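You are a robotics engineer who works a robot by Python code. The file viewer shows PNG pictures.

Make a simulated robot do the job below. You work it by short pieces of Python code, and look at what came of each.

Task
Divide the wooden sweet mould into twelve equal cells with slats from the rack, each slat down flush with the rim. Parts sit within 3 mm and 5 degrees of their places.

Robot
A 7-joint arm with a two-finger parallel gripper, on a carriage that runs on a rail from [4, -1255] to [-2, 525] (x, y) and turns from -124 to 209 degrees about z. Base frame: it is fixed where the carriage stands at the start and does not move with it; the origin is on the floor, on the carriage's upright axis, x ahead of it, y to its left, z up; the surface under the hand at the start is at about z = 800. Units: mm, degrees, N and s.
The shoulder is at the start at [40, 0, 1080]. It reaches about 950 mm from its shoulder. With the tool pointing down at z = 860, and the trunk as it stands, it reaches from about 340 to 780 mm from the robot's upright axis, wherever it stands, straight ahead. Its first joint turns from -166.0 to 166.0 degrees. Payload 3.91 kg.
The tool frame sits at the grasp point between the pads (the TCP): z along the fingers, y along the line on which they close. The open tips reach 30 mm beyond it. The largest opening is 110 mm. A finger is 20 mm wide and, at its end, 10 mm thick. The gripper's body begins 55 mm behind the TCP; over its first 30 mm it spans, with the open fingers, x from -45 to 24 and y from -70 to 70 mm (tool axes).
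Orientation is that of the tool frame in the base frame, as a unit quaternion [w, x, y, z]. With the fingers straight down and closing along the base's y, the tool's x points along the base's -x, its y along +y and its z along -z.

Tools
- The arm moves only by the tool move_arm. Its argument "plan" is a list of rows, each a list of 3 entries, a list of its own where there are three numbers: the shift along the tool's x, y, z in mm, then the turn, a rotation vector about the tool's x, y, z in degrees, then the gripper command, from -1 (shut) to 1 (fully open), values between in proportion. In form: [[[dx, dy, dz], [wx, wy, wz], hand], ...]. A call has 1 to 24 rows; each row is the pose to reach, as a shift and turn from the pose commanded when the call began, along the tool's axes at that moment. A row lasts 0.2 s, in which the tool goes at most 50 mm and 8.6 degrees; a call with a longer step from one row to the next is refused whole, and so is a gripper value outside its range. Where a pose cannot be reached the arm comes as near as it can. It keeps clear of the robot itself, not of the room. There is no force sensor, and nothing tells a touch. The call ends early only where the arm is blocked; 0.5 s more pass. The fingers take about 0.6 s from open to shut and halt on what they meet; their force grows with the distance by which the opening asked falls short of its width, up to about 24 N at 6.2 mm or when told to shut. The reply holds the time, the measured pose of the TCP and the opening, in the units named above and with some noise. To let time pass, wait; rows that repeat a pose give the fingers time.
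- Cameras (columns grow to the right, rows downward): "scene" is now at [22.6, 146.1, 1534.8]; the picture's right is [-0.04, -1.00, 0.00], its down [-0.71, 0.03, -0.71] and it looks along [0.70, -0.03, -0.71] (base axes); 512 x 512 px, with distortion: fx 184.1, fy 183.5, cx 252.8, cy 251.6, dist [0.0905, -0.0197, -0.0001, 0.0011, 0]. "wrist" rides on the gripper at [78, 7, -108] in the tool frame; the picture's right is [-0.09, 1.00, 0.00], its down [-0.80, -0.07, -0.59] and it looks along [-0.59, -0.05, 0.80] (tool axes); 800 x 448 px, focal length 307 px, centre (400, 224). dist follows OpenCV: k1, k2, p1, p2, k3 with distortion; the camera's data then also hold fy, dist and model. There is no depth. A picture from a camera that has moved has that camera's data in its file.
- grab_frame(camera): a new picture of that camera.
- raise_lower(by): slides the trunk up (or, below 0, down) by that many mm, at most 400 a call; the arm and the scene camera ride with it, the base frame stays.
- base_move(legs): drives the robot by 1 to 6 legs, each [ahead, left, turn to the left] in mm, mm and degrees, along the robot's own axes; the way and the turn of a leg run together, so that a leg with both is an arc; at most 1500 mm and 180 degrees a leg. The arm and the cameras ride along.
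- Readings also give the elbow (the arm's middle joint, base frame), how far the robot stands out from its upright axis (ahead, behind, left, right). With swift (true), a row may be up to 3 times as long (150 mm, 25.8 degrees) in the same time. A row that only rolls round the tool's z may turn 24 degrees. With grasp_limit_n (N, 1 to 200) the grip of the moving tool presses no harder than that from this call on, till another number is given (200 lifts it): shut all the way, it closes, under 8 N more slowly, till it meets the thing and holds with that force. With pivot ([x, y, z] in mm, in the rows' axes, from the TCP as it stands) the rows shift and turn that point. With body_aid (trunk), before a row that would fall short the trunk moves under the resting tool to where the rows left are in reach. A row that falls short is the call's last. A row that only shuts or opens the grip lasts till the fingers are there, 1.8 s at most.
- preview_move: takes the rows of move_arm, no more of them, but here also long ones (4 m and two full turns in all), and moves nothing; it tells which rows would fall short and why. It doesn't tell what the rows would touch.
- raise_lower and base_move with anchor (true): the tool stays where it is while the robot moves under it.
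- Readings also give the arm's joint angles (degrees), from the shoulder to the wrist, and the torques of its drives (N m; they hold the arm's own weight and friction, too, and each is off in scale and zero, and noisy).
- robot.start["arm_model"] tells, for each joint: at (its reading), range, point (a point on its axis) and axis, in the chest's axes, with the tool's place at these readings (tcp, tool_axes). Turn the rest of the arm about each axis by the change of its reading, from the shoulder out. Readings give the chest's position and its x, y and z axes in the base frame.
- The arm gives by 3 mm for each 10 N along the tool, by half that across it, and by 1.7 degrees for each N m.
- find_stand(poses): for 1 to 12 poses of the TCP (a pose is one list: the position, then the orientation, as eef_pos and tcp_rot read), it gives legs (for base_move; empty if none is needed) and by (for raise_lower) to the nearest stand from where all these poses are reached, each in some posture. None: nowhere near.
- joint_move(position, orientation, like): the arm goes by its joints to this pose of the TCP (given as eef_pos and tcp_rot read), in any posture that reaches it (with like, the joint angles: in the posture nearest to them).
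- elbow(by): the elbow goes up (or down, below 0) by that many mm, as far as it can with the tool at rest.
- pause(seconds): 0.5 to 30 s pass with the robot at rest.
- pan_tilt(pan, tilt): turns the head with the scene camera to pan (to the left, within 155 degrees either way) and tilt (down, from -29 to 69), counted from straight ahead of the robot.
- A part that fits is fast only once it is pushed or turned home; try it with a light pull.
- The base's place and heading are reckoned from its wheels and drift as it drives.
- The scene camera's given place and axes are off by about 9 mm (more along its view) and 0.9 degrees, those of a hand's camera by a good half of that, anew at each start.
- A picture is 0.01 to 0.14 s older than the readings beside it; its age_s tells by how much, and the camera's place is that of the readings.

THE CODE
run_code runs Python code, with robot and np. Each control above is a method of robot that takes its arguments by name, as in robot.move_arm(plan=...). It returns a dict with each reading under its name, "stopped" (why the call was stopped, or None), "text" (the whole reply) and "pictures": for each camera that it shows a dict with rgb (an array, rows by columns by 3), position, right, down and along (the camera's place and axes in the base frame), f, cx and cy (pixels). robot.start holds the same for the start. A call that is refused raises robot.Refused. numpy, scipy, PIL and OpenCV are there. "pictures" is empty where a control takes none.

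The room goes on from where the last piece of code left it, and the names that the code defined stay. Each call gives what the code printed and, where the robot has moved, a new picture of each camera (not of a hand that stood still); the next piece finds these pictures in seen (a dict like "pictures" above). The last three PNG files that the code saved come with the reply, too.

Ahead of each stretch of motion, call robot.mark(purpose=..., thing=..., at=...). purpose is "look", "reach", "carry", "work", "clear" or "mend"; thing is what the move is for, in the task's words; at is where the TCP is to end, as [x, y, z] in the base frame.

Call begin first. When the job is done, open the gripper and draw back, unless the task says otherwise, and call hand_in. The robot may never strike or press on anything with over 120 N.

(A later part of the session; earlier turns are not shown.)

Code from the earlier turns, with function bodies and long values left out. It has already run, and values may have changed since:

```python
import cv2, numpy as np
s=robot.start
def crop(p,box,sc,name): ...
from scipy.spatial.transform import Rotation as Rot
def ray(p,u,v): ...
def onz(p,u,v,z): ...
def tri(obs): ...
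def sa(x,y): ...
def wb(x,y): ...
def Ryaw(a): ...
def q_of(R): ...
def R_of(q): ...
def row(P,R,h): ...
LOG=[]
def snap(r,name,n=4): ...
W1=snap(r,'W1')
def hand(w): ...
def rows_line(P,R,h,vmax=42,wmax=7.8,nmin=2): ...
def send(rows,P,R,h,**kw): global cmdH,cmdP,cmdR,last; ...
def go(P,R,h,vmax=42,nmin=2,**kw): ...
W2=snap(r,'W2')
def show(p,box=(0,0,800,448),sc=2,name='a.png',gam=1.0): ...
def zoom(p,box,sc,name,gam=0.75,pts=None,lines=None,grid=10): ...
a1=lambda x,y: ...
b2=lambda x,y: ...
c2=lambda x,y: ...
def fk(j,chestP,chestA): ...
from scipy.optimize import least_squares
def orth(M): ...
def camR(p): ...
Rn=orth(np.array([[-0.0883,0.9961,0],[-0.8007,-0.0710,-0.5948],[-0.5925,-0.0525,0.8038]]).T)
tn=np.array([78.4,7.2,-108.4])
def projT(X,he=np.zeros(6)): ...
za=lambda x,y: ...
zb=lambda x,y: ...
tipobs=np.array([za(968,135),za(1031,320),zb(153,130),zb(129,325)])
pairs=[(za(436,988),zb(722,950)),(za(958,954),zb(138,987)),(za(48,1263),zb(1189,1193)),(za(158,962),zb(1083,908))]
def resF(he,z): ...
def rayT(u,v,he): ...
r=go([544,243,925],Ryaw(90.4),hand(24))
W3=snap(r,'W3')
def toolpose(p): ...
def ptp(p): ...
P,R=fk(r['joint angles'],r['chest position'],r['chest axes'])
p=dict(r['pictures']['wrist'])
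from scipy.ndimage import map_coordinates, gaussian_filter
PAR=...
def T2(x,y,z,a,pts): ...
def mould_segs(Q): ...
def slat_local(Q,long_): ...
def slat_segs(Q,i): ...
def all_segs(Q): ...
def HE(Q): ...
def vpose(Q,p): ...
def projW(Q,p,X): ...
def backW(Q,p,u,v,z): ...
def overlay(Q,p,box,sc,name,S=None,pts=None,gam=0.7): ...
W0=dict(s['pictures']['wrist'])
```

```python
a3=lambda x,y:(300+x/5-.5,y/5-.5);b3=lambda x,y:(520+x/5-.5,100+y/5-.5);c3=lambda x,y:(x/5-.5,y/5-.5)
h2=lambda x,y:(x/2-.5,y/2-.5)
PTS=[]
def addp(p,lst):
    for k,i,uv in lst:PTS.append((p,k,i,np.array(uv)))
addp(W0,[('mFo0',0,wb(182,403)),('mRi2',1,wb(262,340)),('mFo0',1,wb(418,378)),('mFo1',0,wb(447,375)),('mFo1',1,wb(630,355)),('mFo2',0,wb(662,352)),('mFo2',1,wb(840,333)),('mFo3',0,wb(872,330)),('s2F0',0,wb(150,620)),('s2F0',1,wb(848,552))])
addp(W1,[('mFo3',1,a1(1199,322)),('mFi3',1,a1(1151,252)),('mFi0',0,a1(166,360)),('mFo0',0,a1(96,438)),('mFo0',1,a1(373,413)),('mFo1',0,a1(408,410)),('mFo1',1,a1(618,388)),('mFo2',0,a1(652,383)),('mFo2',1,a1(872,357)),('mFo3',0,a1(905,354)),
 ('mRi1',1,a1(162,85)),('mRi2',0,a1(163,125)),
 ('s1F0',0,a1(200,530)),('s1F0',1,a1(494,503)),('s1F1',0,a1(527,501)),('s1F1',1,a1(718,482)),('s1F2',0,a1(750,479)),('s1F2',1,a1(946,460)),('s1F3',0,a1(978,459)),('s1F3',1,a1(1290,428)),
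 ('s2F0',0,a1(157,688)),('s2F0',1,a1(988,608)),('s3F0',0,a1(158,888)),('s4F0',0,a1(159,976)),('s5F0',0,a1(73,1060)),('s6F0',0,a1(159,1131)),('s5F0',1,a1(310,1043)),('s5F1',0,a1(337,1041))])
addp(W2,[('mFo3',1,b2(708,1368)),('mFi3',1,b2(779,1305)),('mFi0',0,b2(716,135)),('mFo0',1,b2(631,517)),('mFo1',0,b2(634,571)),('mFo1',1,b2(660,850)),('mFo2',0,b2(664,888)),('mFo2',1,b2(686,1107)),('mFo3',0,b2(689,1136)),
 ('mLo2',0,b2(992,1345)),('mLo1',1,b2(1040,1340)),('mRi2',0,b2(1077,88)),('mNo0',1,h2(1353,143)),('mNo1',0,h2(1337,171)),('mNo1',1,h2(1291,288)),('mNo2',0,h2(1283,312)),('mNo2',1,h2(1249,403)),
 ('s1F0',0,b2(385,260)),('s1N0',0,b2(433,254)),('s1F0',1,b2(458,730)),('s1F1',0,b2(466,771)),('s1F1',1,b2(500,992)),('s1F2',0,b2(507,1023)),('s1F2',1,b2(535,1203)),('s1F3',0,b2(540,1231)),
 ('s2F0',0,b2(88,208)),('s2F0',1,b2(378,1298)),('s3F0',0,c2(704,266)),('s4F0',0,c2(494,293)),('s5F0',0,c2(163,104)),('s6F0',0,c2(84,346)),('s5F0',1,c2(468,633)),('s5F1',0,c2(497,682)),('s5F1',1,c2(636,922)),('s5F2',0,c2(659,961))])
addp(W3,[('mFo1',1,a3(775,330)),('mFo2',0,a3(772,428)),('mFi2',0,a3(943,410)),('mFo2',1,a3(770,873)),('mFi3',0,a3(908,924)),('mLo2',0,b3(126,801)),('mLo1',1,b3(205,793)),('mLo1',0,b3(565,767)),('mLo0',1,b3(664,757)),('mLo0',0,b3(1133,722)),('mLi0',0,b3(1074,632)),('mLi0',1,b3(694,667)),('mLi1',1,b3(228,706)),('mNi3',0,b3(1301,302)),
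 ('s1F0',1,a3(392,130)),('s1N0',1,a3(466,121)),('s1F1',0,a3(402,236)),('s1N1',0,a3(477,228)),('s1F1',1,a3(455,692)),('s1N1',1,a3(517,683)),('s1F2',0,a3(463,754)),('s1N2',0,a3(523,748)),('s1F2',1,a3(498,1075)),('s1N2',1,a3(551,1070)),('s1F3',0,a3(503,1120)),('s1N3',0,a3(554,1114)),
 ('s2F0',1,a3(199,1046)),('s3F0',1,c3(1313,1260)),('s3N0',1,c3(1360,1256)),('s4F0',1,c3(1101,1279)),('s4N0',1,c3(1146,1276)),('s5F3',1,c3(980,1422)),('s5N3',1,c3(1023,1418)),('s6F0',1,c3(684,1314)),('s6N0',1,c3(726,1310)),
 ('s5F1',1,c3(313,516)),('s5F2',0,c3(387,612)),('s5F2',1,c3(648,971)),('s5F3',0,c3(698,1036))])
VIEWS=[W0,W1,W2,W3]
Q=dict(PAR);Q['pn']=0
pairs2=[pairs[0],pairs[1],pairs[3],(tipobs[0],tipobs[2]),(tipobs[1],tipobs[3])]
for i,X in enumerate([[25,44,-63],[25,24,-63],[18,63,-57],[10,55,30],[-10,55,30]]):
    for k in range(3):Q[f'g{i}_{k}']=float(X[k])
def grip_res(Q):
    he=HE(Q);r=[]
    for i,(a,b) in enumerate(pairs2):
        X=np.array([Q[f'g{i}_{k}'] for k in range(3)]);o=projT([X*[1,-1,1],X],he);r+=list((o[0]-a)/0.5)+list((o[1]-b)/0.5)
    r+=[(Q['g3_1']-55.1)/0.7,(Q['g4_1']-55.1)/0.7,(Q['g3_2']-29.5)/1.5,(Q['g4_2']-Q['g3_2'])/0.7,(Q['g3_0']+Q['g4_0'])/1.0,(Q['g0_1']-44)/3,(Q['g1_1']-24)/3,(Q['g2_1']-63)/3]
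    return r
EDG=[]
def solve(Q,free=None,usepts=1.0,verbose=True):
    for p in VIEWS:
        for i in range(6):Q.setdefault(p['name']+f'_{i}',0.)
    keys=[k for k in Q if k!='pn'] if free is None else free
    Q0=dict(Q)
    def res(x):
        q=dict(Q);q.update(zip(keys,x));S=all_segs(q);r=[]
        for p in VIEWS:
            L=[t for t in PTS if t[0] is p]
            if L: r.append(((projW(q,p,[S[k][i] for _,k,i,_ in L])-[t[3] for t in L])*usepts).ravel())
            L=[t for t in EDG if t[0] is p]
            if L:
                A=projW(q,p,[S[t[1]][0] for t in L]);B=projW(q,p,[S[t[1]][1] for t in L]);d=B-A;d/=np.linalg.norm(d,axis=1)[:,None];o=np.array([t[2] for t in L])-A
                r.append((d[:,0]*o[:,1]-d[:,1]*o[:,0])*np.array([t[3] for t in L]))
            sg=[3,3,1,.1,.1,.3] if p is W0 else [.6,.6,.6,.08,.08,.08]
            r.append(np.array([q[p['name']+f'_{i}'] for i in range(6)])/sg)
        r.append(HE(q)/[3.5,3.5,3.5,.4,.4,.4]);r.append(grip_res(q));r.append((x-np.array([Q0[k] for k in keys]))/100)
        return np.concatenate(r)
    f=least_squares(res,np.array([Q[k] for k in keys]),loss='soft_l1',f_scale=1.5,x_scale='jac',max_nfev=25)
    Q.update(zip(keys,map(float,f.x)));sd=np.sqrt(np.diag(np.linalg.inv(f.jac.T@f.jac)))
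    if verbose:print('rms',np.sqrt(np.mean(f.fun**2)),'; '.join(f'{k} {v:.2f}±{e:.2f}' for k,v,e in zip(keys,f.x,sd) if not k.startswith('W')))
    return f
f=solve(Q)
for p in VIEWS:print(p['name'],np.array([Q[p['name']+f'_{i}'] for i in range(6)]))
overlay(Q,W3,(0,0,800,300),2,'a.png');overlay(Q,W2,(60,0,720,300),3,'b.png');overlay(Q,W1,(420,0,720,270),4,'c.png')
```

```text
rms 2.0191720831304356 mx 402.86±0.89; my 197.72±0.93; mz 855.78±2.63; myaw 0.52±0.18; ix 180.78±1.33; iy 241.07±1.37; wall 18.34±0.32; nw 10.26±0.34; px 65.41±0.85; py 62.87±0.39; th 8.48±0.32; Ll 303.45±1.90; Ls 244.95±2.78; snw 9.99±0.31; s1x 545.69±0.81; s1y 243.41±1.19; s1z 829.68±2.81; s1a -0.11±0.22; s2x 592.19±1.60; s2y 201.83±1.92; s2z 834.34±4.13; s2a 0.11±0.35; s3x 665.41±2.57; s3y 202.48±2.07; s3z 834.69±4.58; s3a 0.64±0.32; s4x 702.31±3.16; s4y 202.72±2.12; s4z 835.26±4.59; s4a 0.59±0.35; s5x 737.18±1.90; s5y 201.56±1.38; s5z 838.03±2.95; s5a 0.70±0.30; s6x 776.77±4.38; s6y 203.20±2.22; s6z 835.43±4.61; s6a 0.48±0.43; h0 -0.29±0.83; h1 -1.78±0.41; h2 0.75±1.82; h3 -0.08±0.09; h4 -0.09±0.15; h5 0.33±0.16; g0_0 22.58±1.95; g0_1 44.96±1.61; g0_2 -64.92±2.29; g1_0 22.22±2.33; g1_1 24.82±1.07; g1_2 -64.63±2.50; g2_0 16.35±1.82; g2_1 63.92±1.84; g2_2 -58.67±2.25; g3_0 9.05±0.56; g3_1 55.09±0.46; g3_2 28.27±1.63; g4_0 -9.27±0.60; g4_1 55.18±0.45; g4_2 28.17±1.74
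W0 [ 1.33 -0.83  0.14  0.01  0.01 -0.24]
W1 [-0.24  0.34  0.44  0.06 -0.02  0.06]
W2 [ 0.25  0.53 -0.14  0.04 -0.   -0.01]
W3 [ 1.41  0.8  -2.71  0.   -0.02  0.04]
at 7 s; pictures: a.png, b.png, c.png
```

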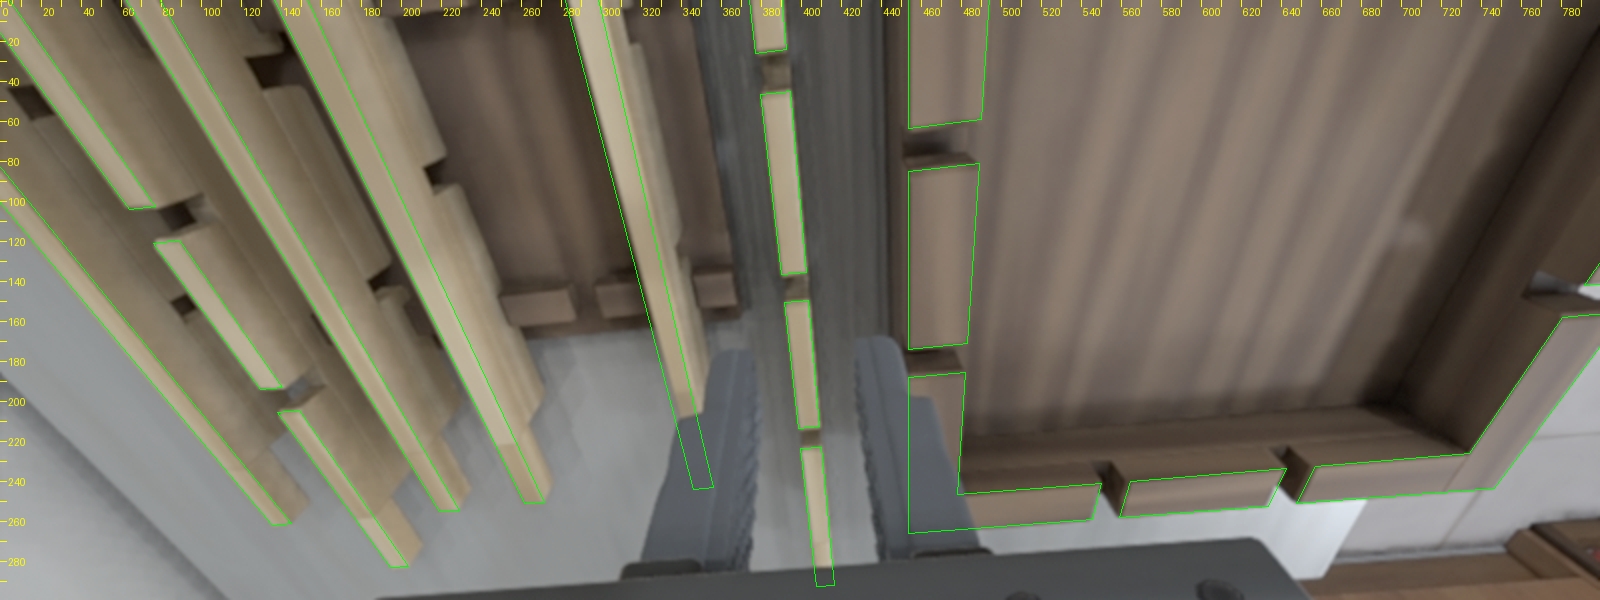

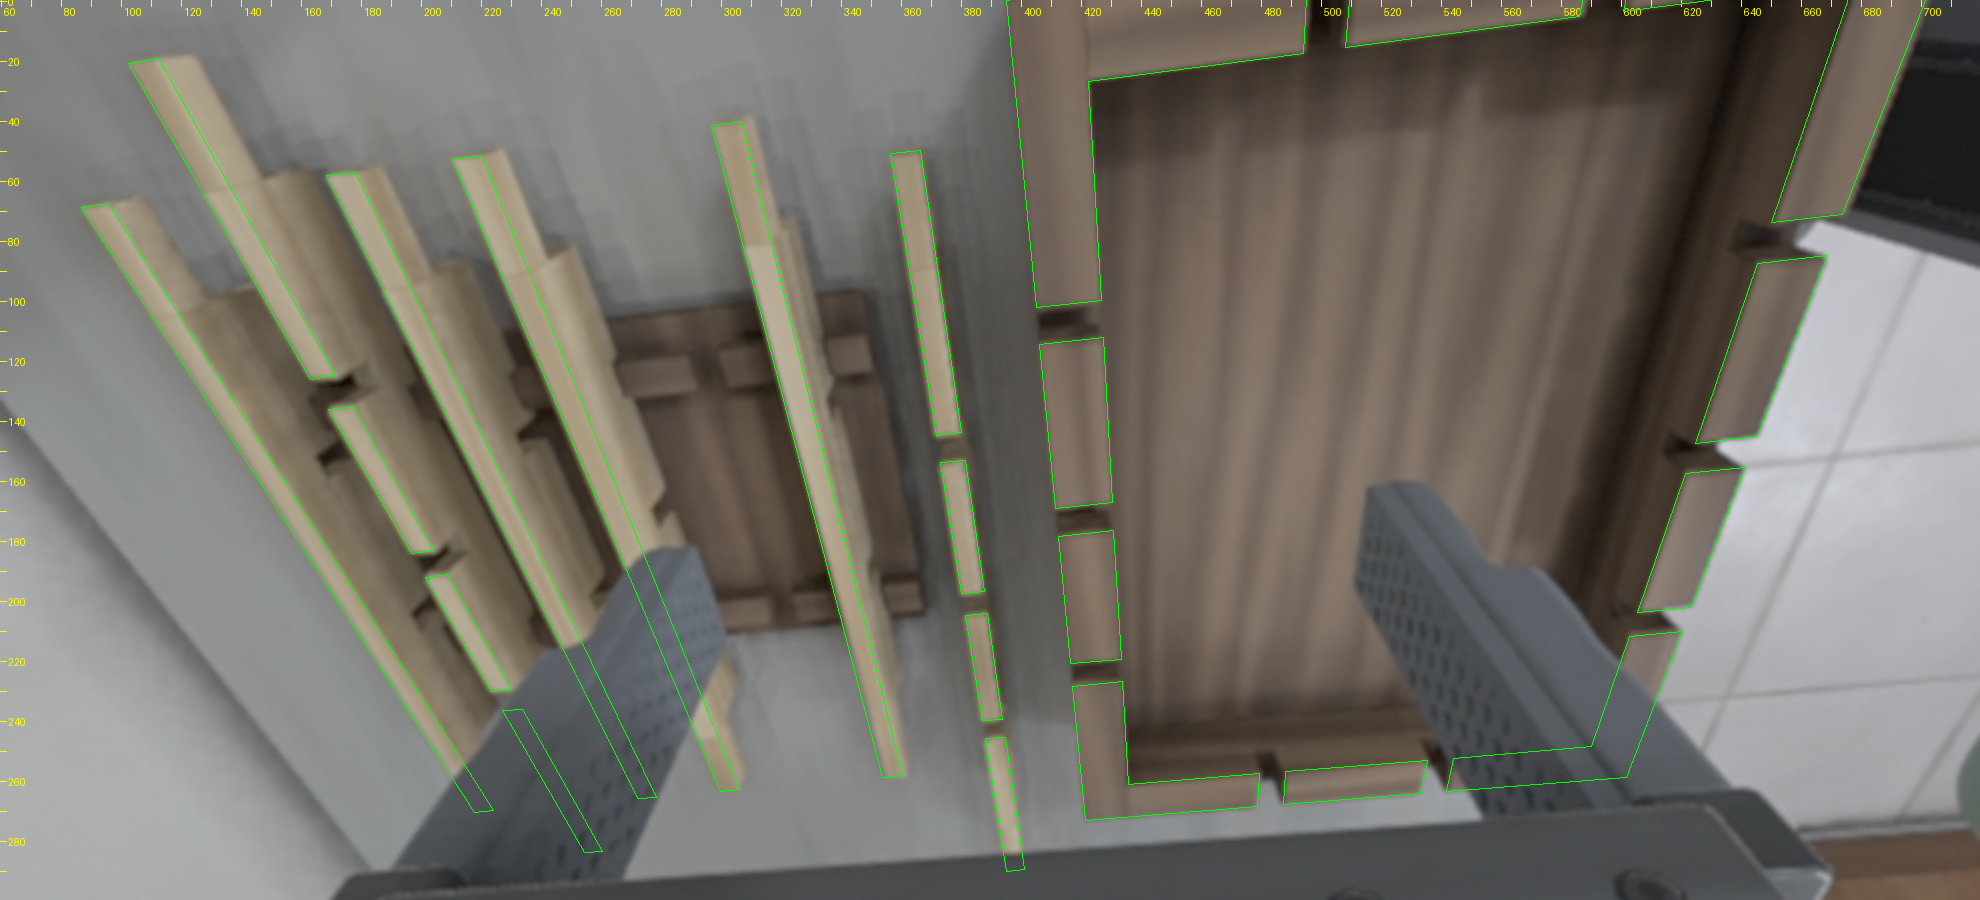

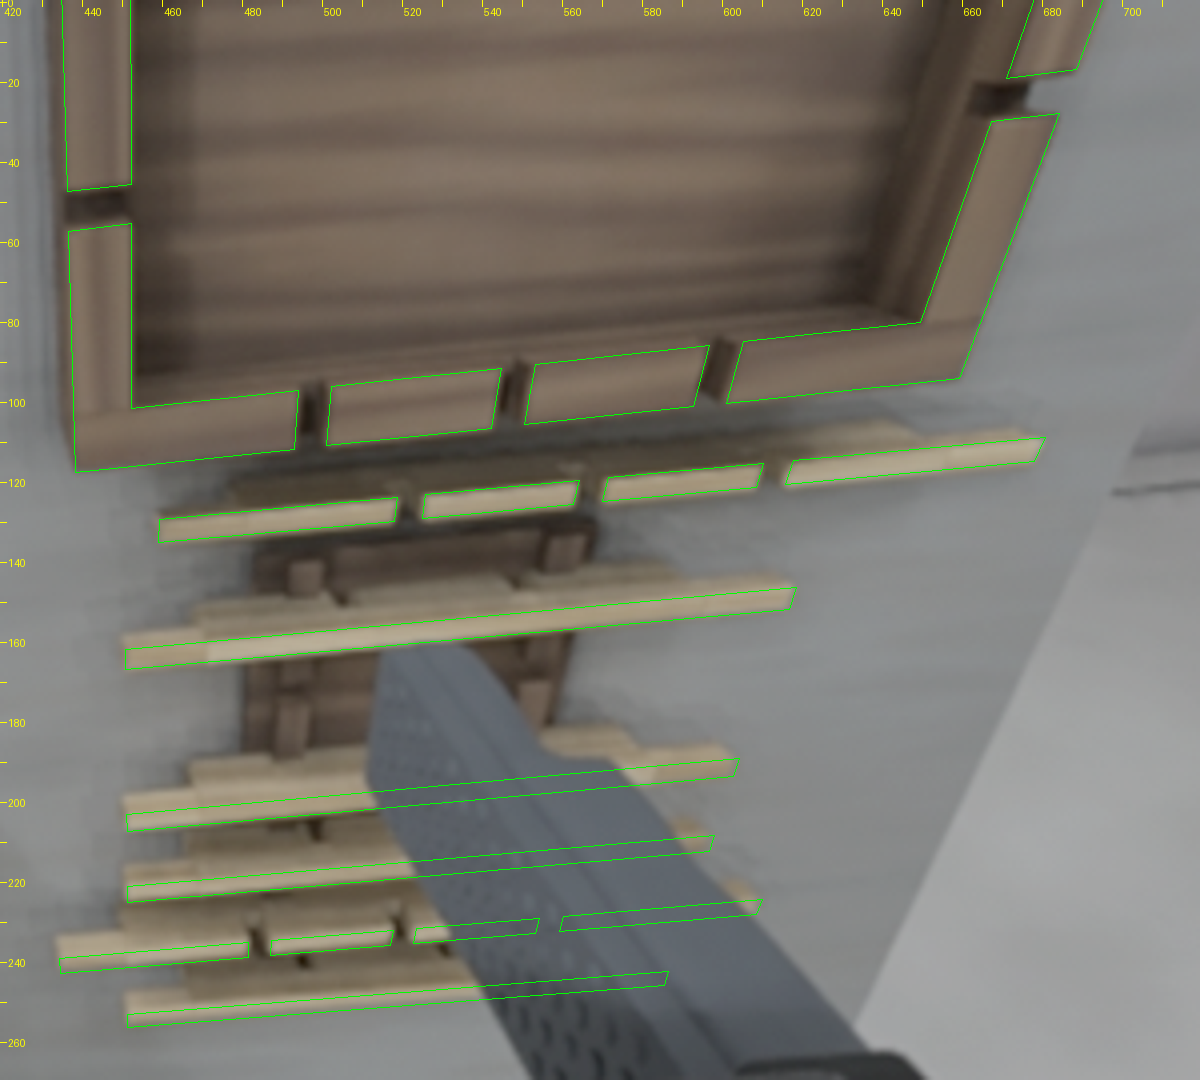

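```python
PTS=[t for t in PTS if not(t[0] is W3 and t[1]=='s2F0')]
def gmask(Q,p):
    m=np.zeros((448,800),np.uint8)
    cv2.fillPoly(m,[np.array([(185,297),(630,266),(690,340),(800,448),(90,448),(135,372)])],1)
    w=p['width']/2
    for sg in(-1,1):
        for (z0,z1,t,hw) in((4,30,9.5,10),(-50,4,15,11),(-60,-50,22,20)):
            B=[(x,sg*y,z) for x in(-hw,hw) for y in(w-0.5,w+t) for z in(z0,z1)]
            cv2.fillConvexPoly(m,cv2.convexHull(projT(B,HE(Q)).round().astype(np.int32)),1)
    if 'extra' in p:
        for poly in p['extra']:cv2.fillPoly(m,[np.array(poly).round().astype(np.int32)],1)
    return cv2.dilate(m,np.ones((7,7),np.uint8))
def find_edge(img,a,b,step=5,win=2.5,thr=4,mask=None,end=2.5):
    L=np.linalg.norm(b-a);out=[]
    if L<4 or L>3000:return out
    d=(b-a)/L;n=np.array([-d[1],d[0]]);ss=np.arange(-win-1,win+1.01,.25)
    ts=np.arange(end+1,L-end-.9,step) if L>2*end+2+step else [L/2]
    for t in ts:
        c=a+d*t
        if not(4<c[0]<795 and 4<c[1]<443) or (mask is not None and mask[int(round(c[1])),int(round(c[0]))]):continue
        pts=c+ss[:,None,None]*n+np.array([-1,0,1.])[None,:,None]*d
        pr=np.stack([map_coordinates(img[...,k],[pts[...,1],pts[...,0]],order=3,prefilter=False).mean(1) for k in range(3)],1)
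        g=np.linalg.norm(pr[4:]-pr[:-4],axis=1)/1.732;sm=ss[2:-2];i=int(np.argmax(g))
        if i<=1 or i>=len(g)-2 or g[i]<thr:continue
        o=0.5*(g[i-1]-g[i+1])/(g[i-1]-2*g[i]+g[i+1]-1e-9)
        out.append((c+n*(sm[i]+.25*o),g[i]))
    return out
def detect(Q,p,win=2.5,only=None):
    global EDG
    EDG=[t for t in EDG if t[0] is not p];S=all_segs(Q);m=gmask(Q,p);img=p['rgb'].astype(float)
    P,R=vpose(Q,p);cam=P+R@(tn+HE(Q)[:3])
    for k,A in S.items():
        if any(k.startswith(x) for x in p.get('skip',[])):continue
        if k[0]=='s':
            dx=cam[0]-A[0][0]
            if k[2]=='N' and dx<-12:continue
            if k[2]=='F' and dx>12:continue
        if ((A-cam)@(R@Rn[:,2])).min()<20:continue
        a,b=projW(Q,p,A)
        for uv,g in find_edge(img,a,b,win=win,mask=m):EDG.append((p,k,uv,min(1,g/10)/0.7))
Q['px']=63.
f=solve(Q,verbose=False);f=solve(Q)
for it in range(2):
    for p in VIEWS:detect(Q,p)
    f=solve(Q,usepts=0.4)
for p in VIEWS:print(p['name'],np.array([Q[p['name']+f'_{i}'] for i in range(6)]))
ep=lambda p:[t[2] for t in EDG if t[0] is p]
overlay(Q,W3,(0,0,800,300),2,'a.png',pts=ep(W3));overlay(Q,W2,(60,0,720,300),3,'b.png',pts=ep(W2))
```

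```text
rms 0.6213679602408397 mx 402.55±0.78; my 196.16±0.79; mz 858.86±2.13; myaw 0.41±0.15; ix 179.77±1.16; iy 238.85±1.13; wall 17.99±0.31; nw 10.09±0.33; px 65.28±0.84; py 61.95±0.32; th 8.22±0.30; Ll 297.93±1.52; Ls 240.67±2.25; snw 9.82±0.30; s1x 544.18±0.59; s1y 240.25±1.00; s1z 834.67±2.29; s1a -0.18±0.20; s2x 588.51±1.25; s2y 198.68±1.65; s2z 841.16±3.34; s2a 0.30±0.30; s3x 661.39±2.12; s3y 199.46±1.79; s3z 840.00±3.81; s3a 0.51±0.30; s4x 697.54±2.62; s4y 199.67±1.83; s4z 840.49±3.83; s4a 0.47±0.32; s5x 730.68±1.47; s5y 198.16±1.20; s5z 844.17±2.40; s5a 0.53±0.28; s6x 770.57±3.65; s6y 200.11±1.93; s6z 840.44±3.86; s6a 0.34±0.40; h0 0.41±0.80; h1 -1.83±0.39; h2 1.66±1.66; h3 -0.20±0.09; h4 -0.20±0.14; h5 0.38±0.13; g0_0 22.68±1.89; g0_1 45.37±1.58; g0_2 -63.70±2.10; g1_0 22.80±2.25; g1_1 24.83±1.05; g1_2 -63.77±2.30; g2_0 15.79±1.76; g2_1 65.07±1.81; g2_2 -57.03±2.10; g3_0 9.38±0.54; g3_1 55.15±0.44; g3_2 29.20±1.41; g4_0 -9.16±0.59; g4_1 55.32±0.44; g4_2 29.19±1.55
rms 0.478027626409025 mx 402.44±0.56; my 196.06±0.67; mz 859.93±1.91; myaw 0.38±0.13; ix 179.86±0.61; iy 239.32±0.74; wall 17.96±0.08; nw 9.30±0.14; px 65.17±0.43; py 61.70±0.21; th 8.25±0.10; Ll 297.14±1.11; Ls 238.38±0.98; snw 9.12±0.21; s1x 543.85±0.53; s1y 239.75±0.83; s1z 836.38±1.97; s1a -0.11±0.13; s2x 587.35±0.61; s2y 197.82±0.91; s2z 843.90±2.05; s2a 0.59±0.14; s3x 659.57±1.01; s3y 198.46±1.03; s3z 843.27±2.24; s3a 0.69±0.15; s4x 696.35±1.11; s4y 198.89±1.07; s4z 842.31±2.17; s4a 0.68±0.15; s5x 730.86±1.05; s5y 198.39±0.99; s5z 843.78±2.04; s5a 0.61±0.15; s6x 767.06±1.40; s6y 199.30±1.16; s6z 843.04±2.16; s6a 0.53±0.17; h0 0.52±0.57; h1 -2.23±0.30; h2 1.65±1.65; h3 -0.30±0.06; h4 -0.24±0.07; h5 0.28±0.12; g0_0 24.31±1.68; g0_1 44.11±1.40; g0_2 -64.93±2.02; g1_0 25.02±1.92; g1_1 23.87±0.89; g1_2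 -65.46±2.14; g2_0 16.56±1.71; g2_1 64.32±1.76; g2_2 -57.64±2.09; g3_0 9.37±0.53; g3_1 55.16±0.42; g3_2 29.20±1.41; g4_0 -9.19±0.60; g4_1 55.34±0.42; g4_2 29.19±1.55
rms 0.4744559939586755 mx 402.45±0.56; my 196.10±0.67; mz 859.87±1.92; myaw 0.36±0.13; ix 179.87±0.62; iy 239.29±0.74; wall 17.95±0.08; nw 9.27±0.14; px 65.23±0.43; py 61.71±0.21; th 8.26±0.10; Ll 297.24±1.11; Ls 238.52±0.99; snw 9.12±0.21; s1x 543.87±0.53; s1y 239.81±0.83; s1z 836.20±1.98; s1a -0.11±0.13; s2x 587.41±0.62; s2y 197.91±0.92; s2z 843.66±2.06; s2a 0.60±0.14; s3x 659.68±1.02; s3y 198.56±1.04; s3z 843.08±2.25; s3a 0.68±0.15; s4x 696.57±1.12; s4y 198.99±1.07; s4z 842.02±2.18; s4a 0.67±0.15; s5x 730.93±1.06; s5y 198.42±0.99; s5z 843.68±2.05; s5a 0.62±0.15; s6x 767.34±1.43; s6y 199.39±1.16; s6z 842.78±2.18; s6a 0.54±0.17; h0 0.46±0.57; h1 -2.22±0.30; h2 1.67±1.65; h3 -0.30±0.06; h4 -0.23±0.07; h5 0.28±0.12; g0_0 24.22±1.68; g0_1 44.14±1.40; g0_2 -64.88±2.02; g1_0 24.93±1.92; g1_1 23.90±0.89; g1_2 -65.40±2.14; g2_0 16.50±1.71; g2_1 64.33±1.76; g2_2 -57.61±2.09; g3_0 9.35±0.53; g3_1 55.14±0.42; g3_2 29.19±1.42; g4_0 -9.20±0.59; g4_1 55.32±0.42; g4_2 29.18±1.55
W0 [ 2.16  0.13 -0.89  0.06  0.03  0.09]
W1 [-0.29 -0.08 -0.02 -0.06 -0.04  0.05]
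W2 [-0.26  0.49  0.98  0.    0.04 -0.01]
W3 [ 0.51 -0.38 -0.41 -0.01  0.01 -0.02]
at 7 s; pictures: a.png, b.png
```

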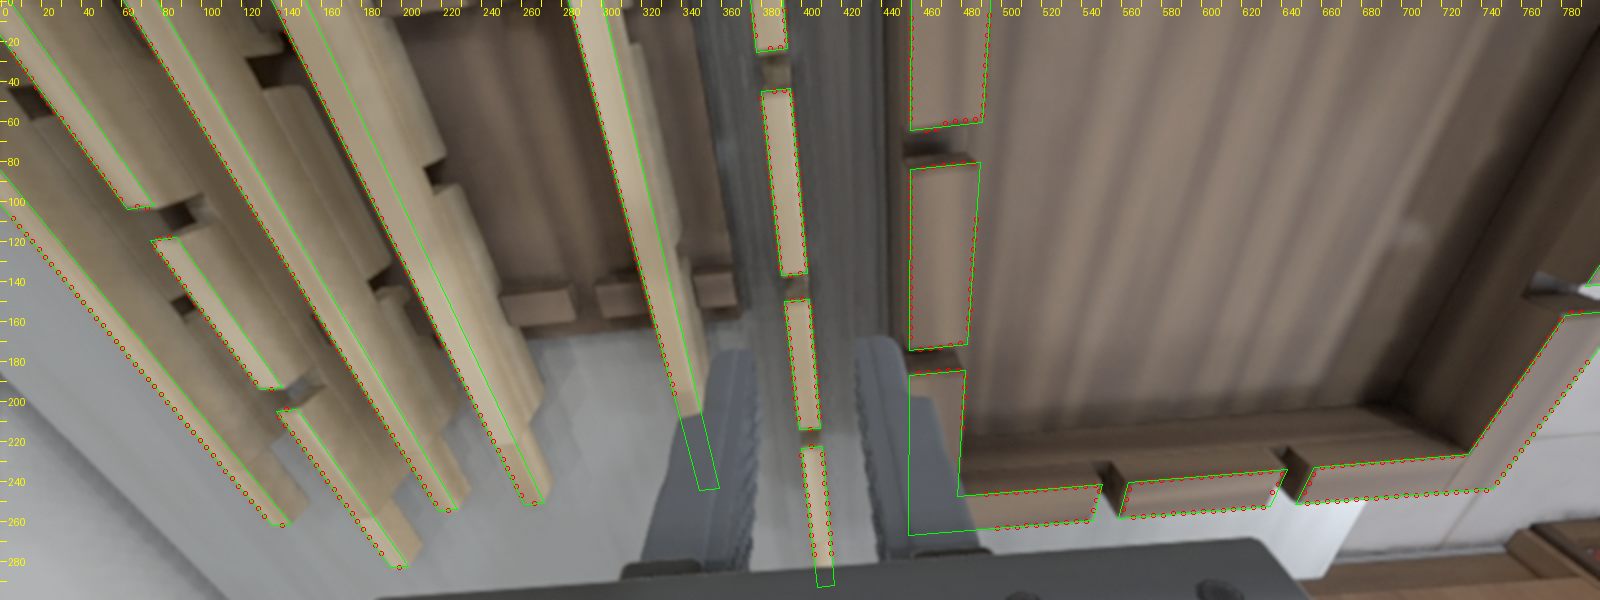

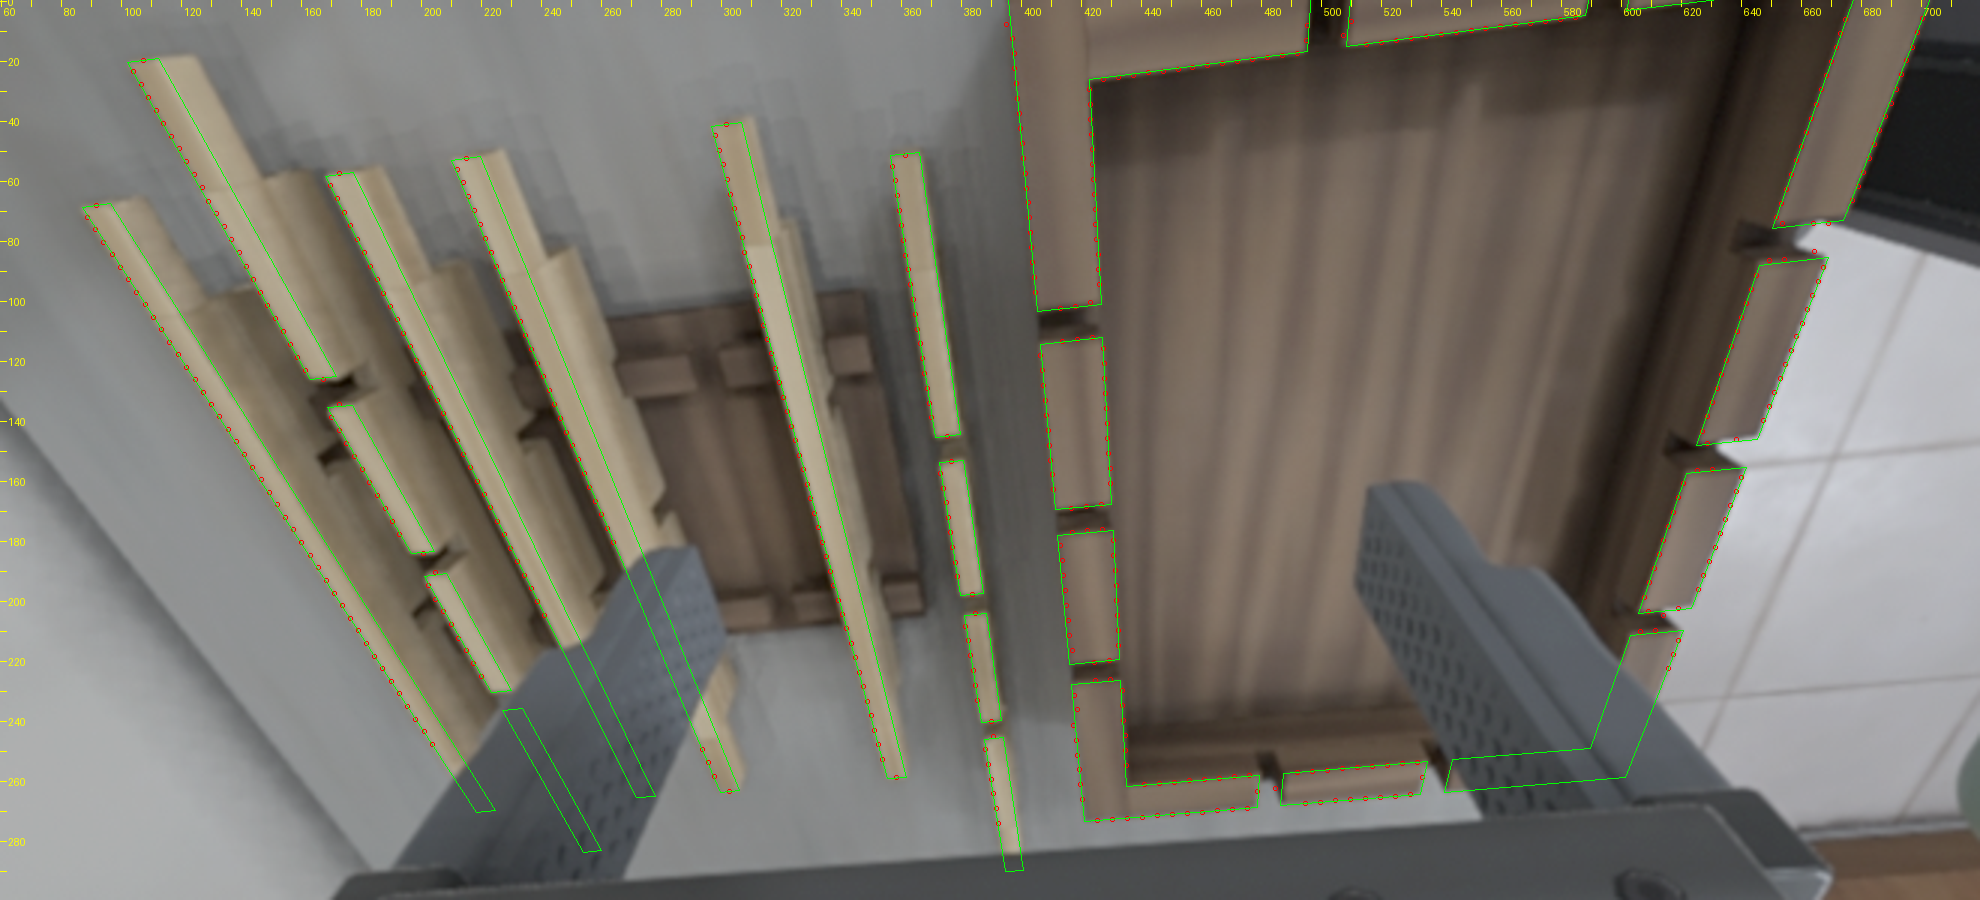

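```python
def inM(X):
    d=np.array(X)-[Q['mx'],Q['my'],Q['mz']];return Rot.from_euler('z',-Q['myaw'],degrees=True).apply(d)
for p,k,i,uv in PTS:
    if k[:2] in('mL','mR'):print(p['name'],k,i,inM(backW(Q,p,*uv,Q['mz'])))
def onslat(p,uv,i,side=-1):
    P,R=vpose(Q,p);c,d=rayT(*uv,HE(Q));c=P+R@c;d=R@d
    Rz=Rot.from_euler('z',-Q[f's{i}a'],degrees=True);c=Rz.apply(c-[Q[f's{i}x'],Q[f's{i}y'],Q[f's{i}z']]);d=Rz.apply(d)
    return c+d*(side*Q['th']/2-c[0])/d[0]
print('s4',[onslat(W3,c3(*a),4) for a in[(612,146),(657,224),(710,125),(757,215),(920,703),(946,760),(980,650),(1158,997),(1097,1078),(1180,1220)]])
print('s6',[onslat(W3,c3(*a),6) for a in[(18,218),(78,302),(425,755),(462,808),(673,1117),(777,1255)]])
print('s3',[onslat(W3,c3(*a),3) for a in[(1058,417),(1087,487),(1117,385),(1364,985),(1322,1060),(1387,1203)]])
print('s5',[onslat(W3,c3(*a),5) for a in[(508,483),(550,548),(818,963),(975,1240),(1058,1360)]])
print('s5 W2',[onslat(W2,c2(*a),5) for a in[(275,92),(388,295),(470,283)]])
print('s4 W2',[onslat(W2,c2(*a),4) for a in[(585,277),(668,452),(727,430)]])
overlay(Q,W3,(520,200,760,270),6,'a.png',pts=ep(W3));overlay(Q,W2,(410,0,690,40),6,'b.png',pts=ep(W2))
```

```text
W0 mRi2 1 [  90.06 -118.42    0.  ]
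W1 mRi1 1 [  28.8  -119.88    0.  ]
W1 mRi2 0 [  36.95 -119.65    0.  ]
W2 mLo2 0 [ 38.23 137.31   0.  ]
W2 mLo1 1 [ 26.66 136.9    0.  ]
W2 mRi2 0 [  37.5  -119.38    0.  ]
W3 mLo2 0 [ 38.49 137.45   0.  ]
W3 mLo1 1 [ 26.74 137.07   0.  ]
W3 mLo1 0 [-26.48 137.58   0.  ]
W3 mLo0 1 [-40.7  137.12   0.  ]
W3 mLo0 0 [-107.77  137.54    0.  ]
W3 mLi0 0 [-89.71 118.78   0.  ]
W3 mLi0 1 [-38.26 119.52   0.  ]
W3 mLi1 1 [ 27.05 119.69   0.  ]
s4 [array([ -4.13, -36.91, -18.06]), array([ -4.13, -29.15, -18.41]), array([ -4.13, -37.78, -35.57]), array([ -4.13, -28.19, -35.74]), array([ -4.13,  29.1 , -18.65]), array([ -4.13,  37.15, -17.69]), array([ -4.13,  27.76, -35.89]), array([ -4.13,  88.47, -36.08]), array([ -4.13,  89.09, -12.85]), array([ -4.13, 119.56, -13.64])]
s6 [array([ -4.13, -37.13, -17.43]), array([ -4.13, -28.54, -17.03]), array([ -4.13,  28.5 , -17.37]), array([ -4.13,  36.39, -16.95]), array([ -4.13,  89.13, -13.51]), array([ -4.13, 118.69, -13.12])]
s3 [array([ -4.13,  -4.32, -18.6 ]), array([ -4.13,   3.92, -18.21]), array([ -4.13,  -4.72, -35.24]), array([ -4.13,  88.79, -34.85]), array([ -4.13,  89.5 , -13.5 ]), array([ -4.13, 119.19, -13.74])]
s5 [array([ -4.13,  -3.63, -17.75]), array([ -4.13,   4.39, -17.68]), array([ -4.13,  66.46, -17.17]), array([ -4.13, 118.91, -12.77]), array([ -4.13, 148.54, -13.32])]
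s5 W2 [array([  -4.13, -148.54,  -13.13]), array([  -4.13, -119.29,  -13.97]), array([  -4.13, -117.98,  -35.87])]
s4 W2 [array([  -4.13, -118.98,  -13.4 ]), array([ -4.13, -90.43, -13.78]), array([ -4.13, -89.37, -35.42])]
at 7 s; pictures: a.png, b.png
```

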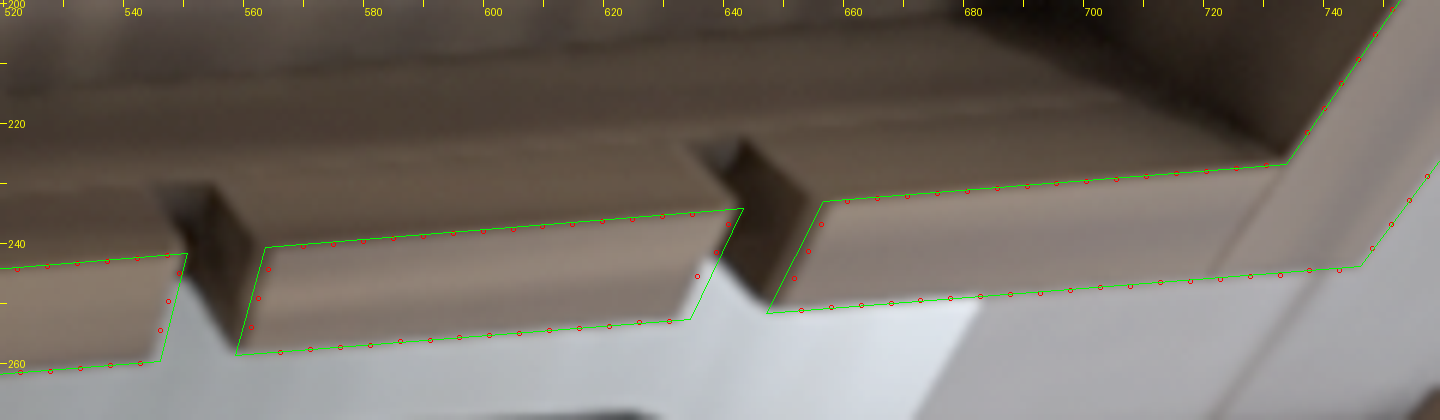

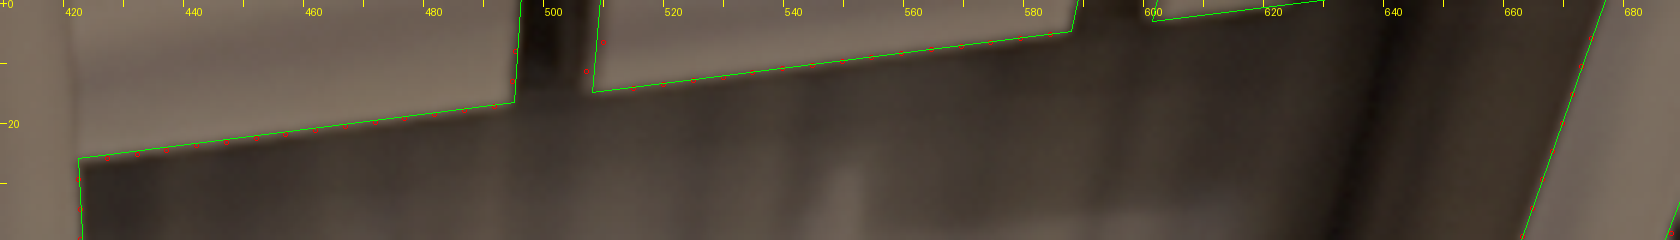

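```python
cmdP=np.array([544.7,242.1,925.1]);cmdR=Ryaw(90.08)
def fit_view(p,free=(),wins=(5,2.5,2),verbose=True):
    if not any(p is v for v in VIEWS):VIEWS.append(p)
    keys=[p['name']+f'_{i}' for i in range(6)]
    for k in keys:Q.setdefault(k,0.)
    for w in wins:
        detect(Q,p,win=w);solve(Q,free=keys+list(free),usepts=0.4,verbose=False)
    P,R=vpose(Q,p)
    if verbose:print(p['name'],'n',len(ep(p)),'corr',np.array([Q[k] for k in keys]),'pose',P,Rot.from_matrix(R@Ryaw(0).T).as_euler('zyx',degrees=True),'pose-cmd',P-cmdP,Rot.from_matrix(R@cmdR.T).as_rotvec(degrees=True))
    return P,R
r=go([544.5,240.5,874],Ryaw(90.0),hand(20),vmax=25)
W4=snap(r,'W4');ptp(W4);fit_view(W4)
overlay(Q,W4,(0,0,800,300),2,'a.png',pts=ep(W4))
```

```text
t 8.3 stopped None cmd [544.5 240.5 874. ] meas-cmd [-2.5 -2.1 -0.2] rot [-0.16  0.    0.08] w 20.2 chest [-0.1, 200.8, 1080.0] j [-4.4, 38.7, 0.2, 106.4, -0.3, 34.9, -85.3]
W4 tool [542.06 238.84 874.91] yaw,ry,rx [89.98  0.03 -0.14]
W4 n 485 corr [-0.03 -0.63  0.19  0.06  0.01  0.03] pose [542.03 238.21 875.1 ] [90.02  0.05 -0.08] pose-cmd [-2.47 -2.29  1.1 ] [-0.08  0.05  0.02]
at 8 s; pictures: scene, wrist, a.png
```

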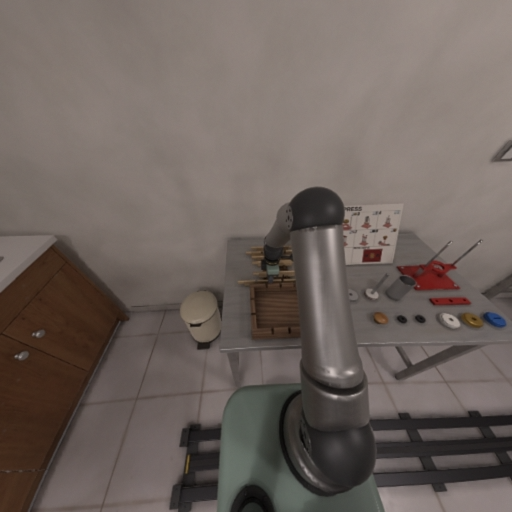

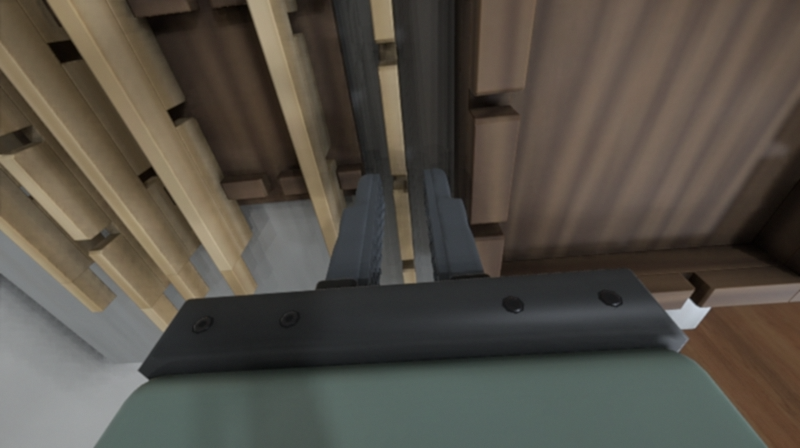

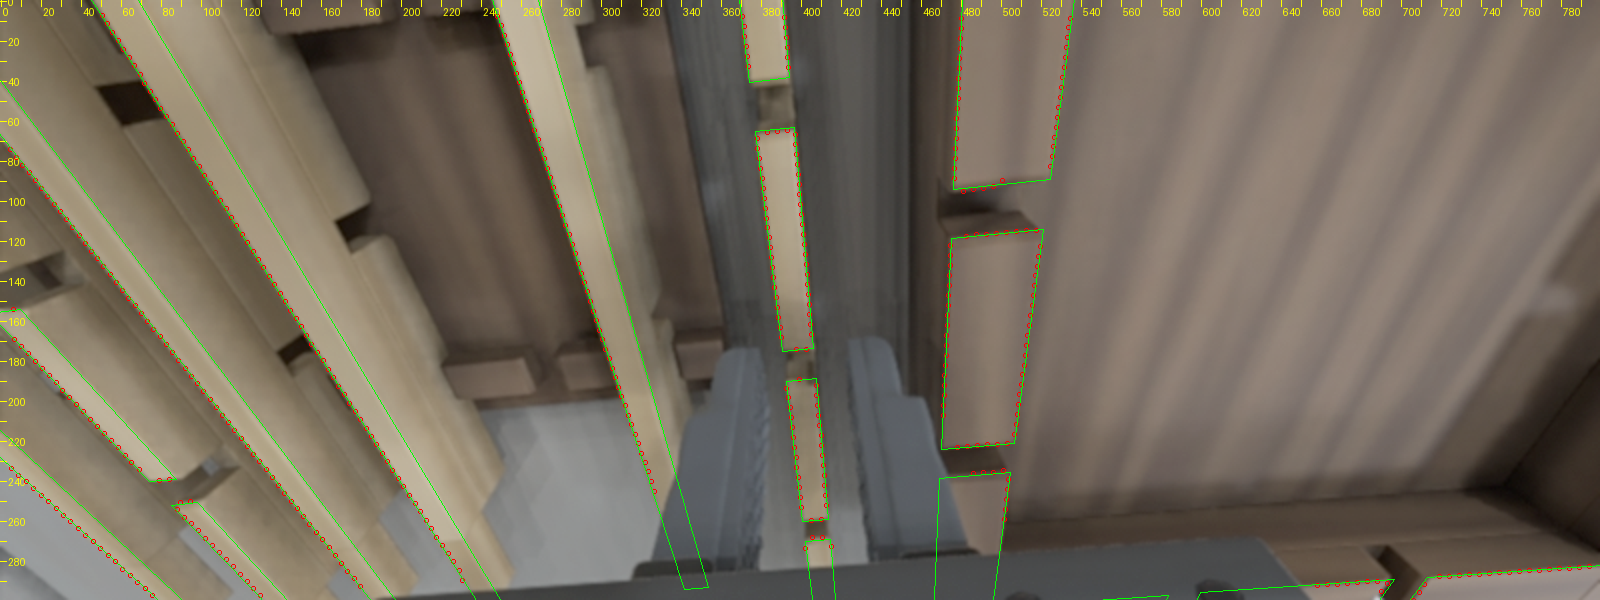

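```python
f=solve(Q,usepts=0.4)
P,R=vpose(Q,W4);print(P)
def reanchor(P,R):
    global cmdP,cmdR
    cmdP=np.array(P,float);cmdR=R
reanchor(P,Ryaw(90.02))
tgt=np.array([Q['s1x'],Q['s1y'],Q['s1z']+8]);Rt=Ryaw(90+Q['s1a']);print(tgt)
rows=rows_line(tgt,Rt,hand(20),vmax=14)
rows+=[row(tgt,Rt,hand(20)),row(tgt,Rt,-1)]
r=send(rows,tgt,Rt,-1)
W5=snap(r,'W5');ptp(W5)
overlay(Q,W5,(0,0,800,300),2,'a.png')
```

```text
rms 0.4767522873471595 mx 402.37±0.47; my 196.21±0.59; mz 859.57±1.79; myaw 0.35±0.12; ix 180.15±0.51; iy 239.61±0.60; wall 17.87±0.06; nw 9.19±0.11; px 65.41±0.39; py 61.60±0.17; th 8.18±0.07; Ll 297.31±0.95; Ls 238.08±0.80; snw 9.09±0.16; s1x 543.99±0.41; s1y 239.91±0.71; s1z 835.86±1.84; s1a -0.14±0.13; s2x 587.57±0.49; s2y 197.73±0.82; s2z 843.55±1.90; s2a 0.61±0.13; s3x 659.57±0.65; s3y 198.19±0.90; s3z 843.60±1.87; s3a 0.65±0.14; s4x 695.49±0.74; s4y 198.32±0.95; s4z 843.69±1.87; s4a 0.69±0.14; s5x 730.98±0.81; s5y 198.17±0.90; s5z 843.97±1.86; s5a 0.61±0.15; s6x 766.29±1.02; s6y 198.81±1.05; s6z 844.11±1.91; s6a 0.56±0.17; h0 0.79±0.56; h1 -2.07±0.28; h2 1.48±1.65; h3 -0.25±0.06; h4 -0.25±0.06; h5 0.30±0.12; g0_0 23.85±1.62; g0_1 44.70±1.35; g0_2 -64.57±1.98; g1_0 24.33±1.82; g1_1 24.30±0.85; g1_2 -64.92±2.08; g2_0 16.42±1.71; g2_1 64.75±1.75; g2_2 -57.50±2.09; g3_0 9.48±0.54; g3_1 55.24±0.43; g3_2 29.23±1.41; g4_0 -9.13±0.61; g4_1 55.43±0.43; g4_2 29.22±1.54
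[542.13 238.41 874.97]
[543.99 239.91 843.86]
t 9.8 stopped None cmd [544.  239.9 843.9] meas-cmd [ 1.3 -0.5 -1.6] rot [-0.16  0.    0.14] w 7.7 chest [0.1, 200.8, 1080.0] j [-4.4, 42.8, 0.3, 105.4, -0.6, 31.8, -84.9]
W5 tool [544.67 240.52 842.66] yaw,ry,rx [89.87 -0.05 -0.04]
at 10 s; pictures: scene, wrist, a.png
```

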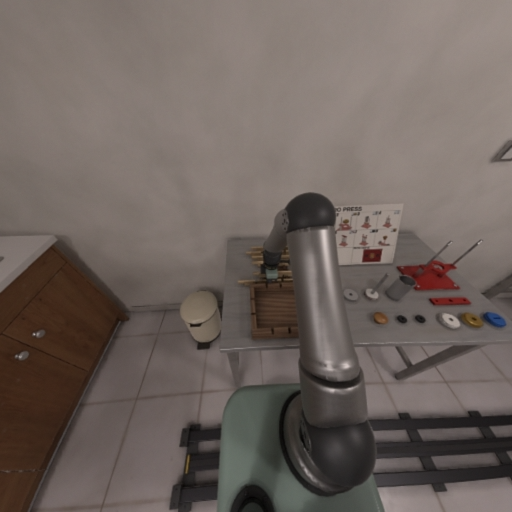

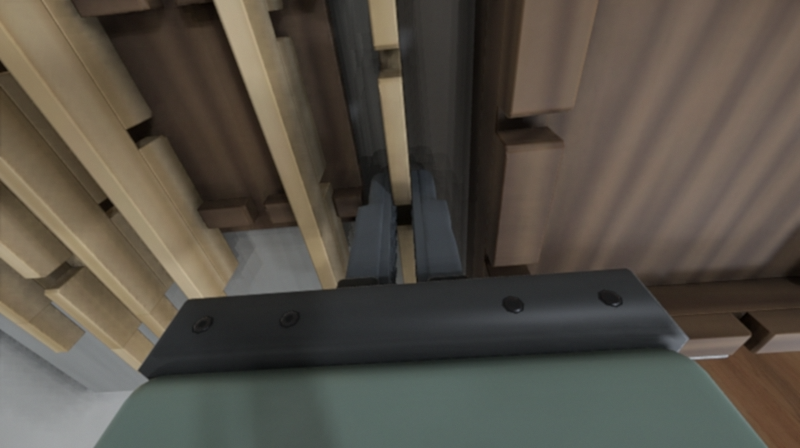

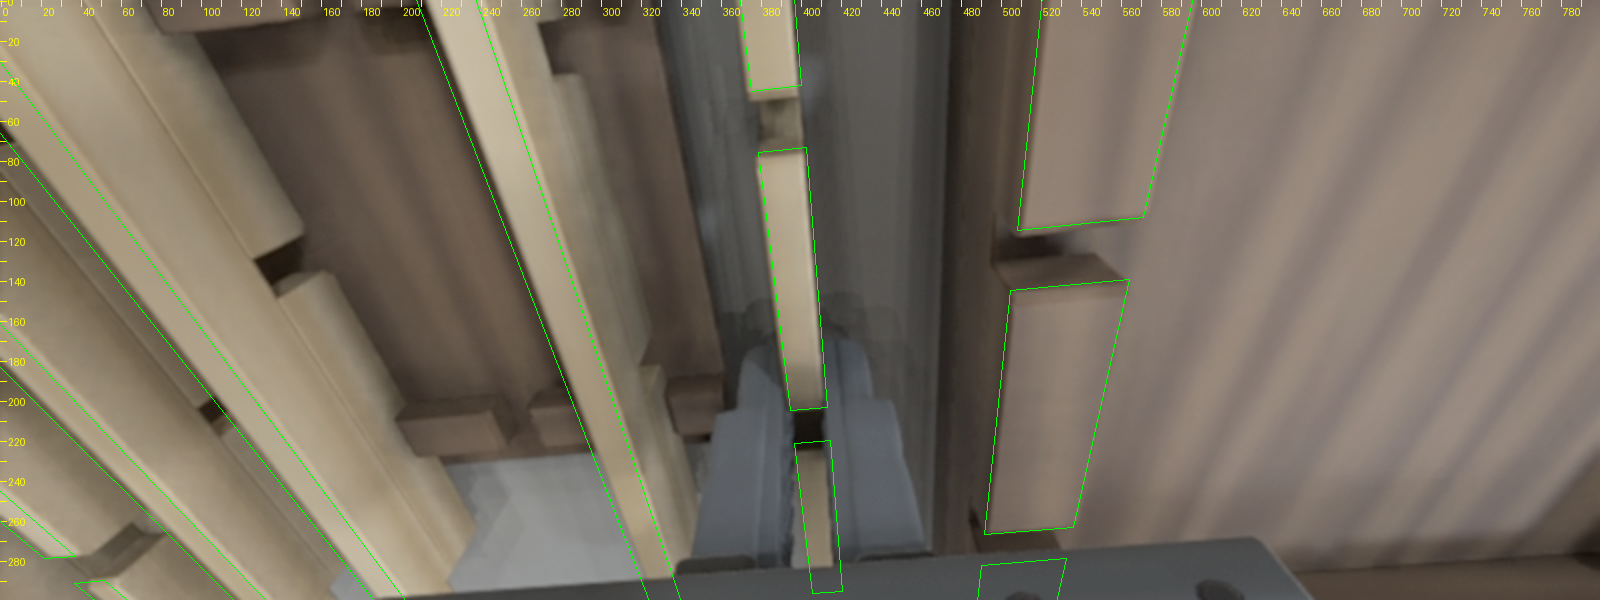

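```python
W5['skip']=['s1']
fit_view(W5,wins=(6,3,2))
overlay(Q,W5,(350,20,430,100),12,'a.png')
overlay(Q,W5,(480,90,600,170),10,'b.png')
overlay(Q,W5,(360,160,460,290),9,'c.png')
```

```text
W5 n 322 corr [ 0.97 -0.69  0.53 -0.05 -0.01  0.01] pose [545.65 239.83 843.19] [89.89 -0.07 -0.09] pose-cmd [ 1.66 -0.08 -0.66] [-0.09 -0.07  0.03]
at 10 s; pictures: a.png, b.png, c.png
```

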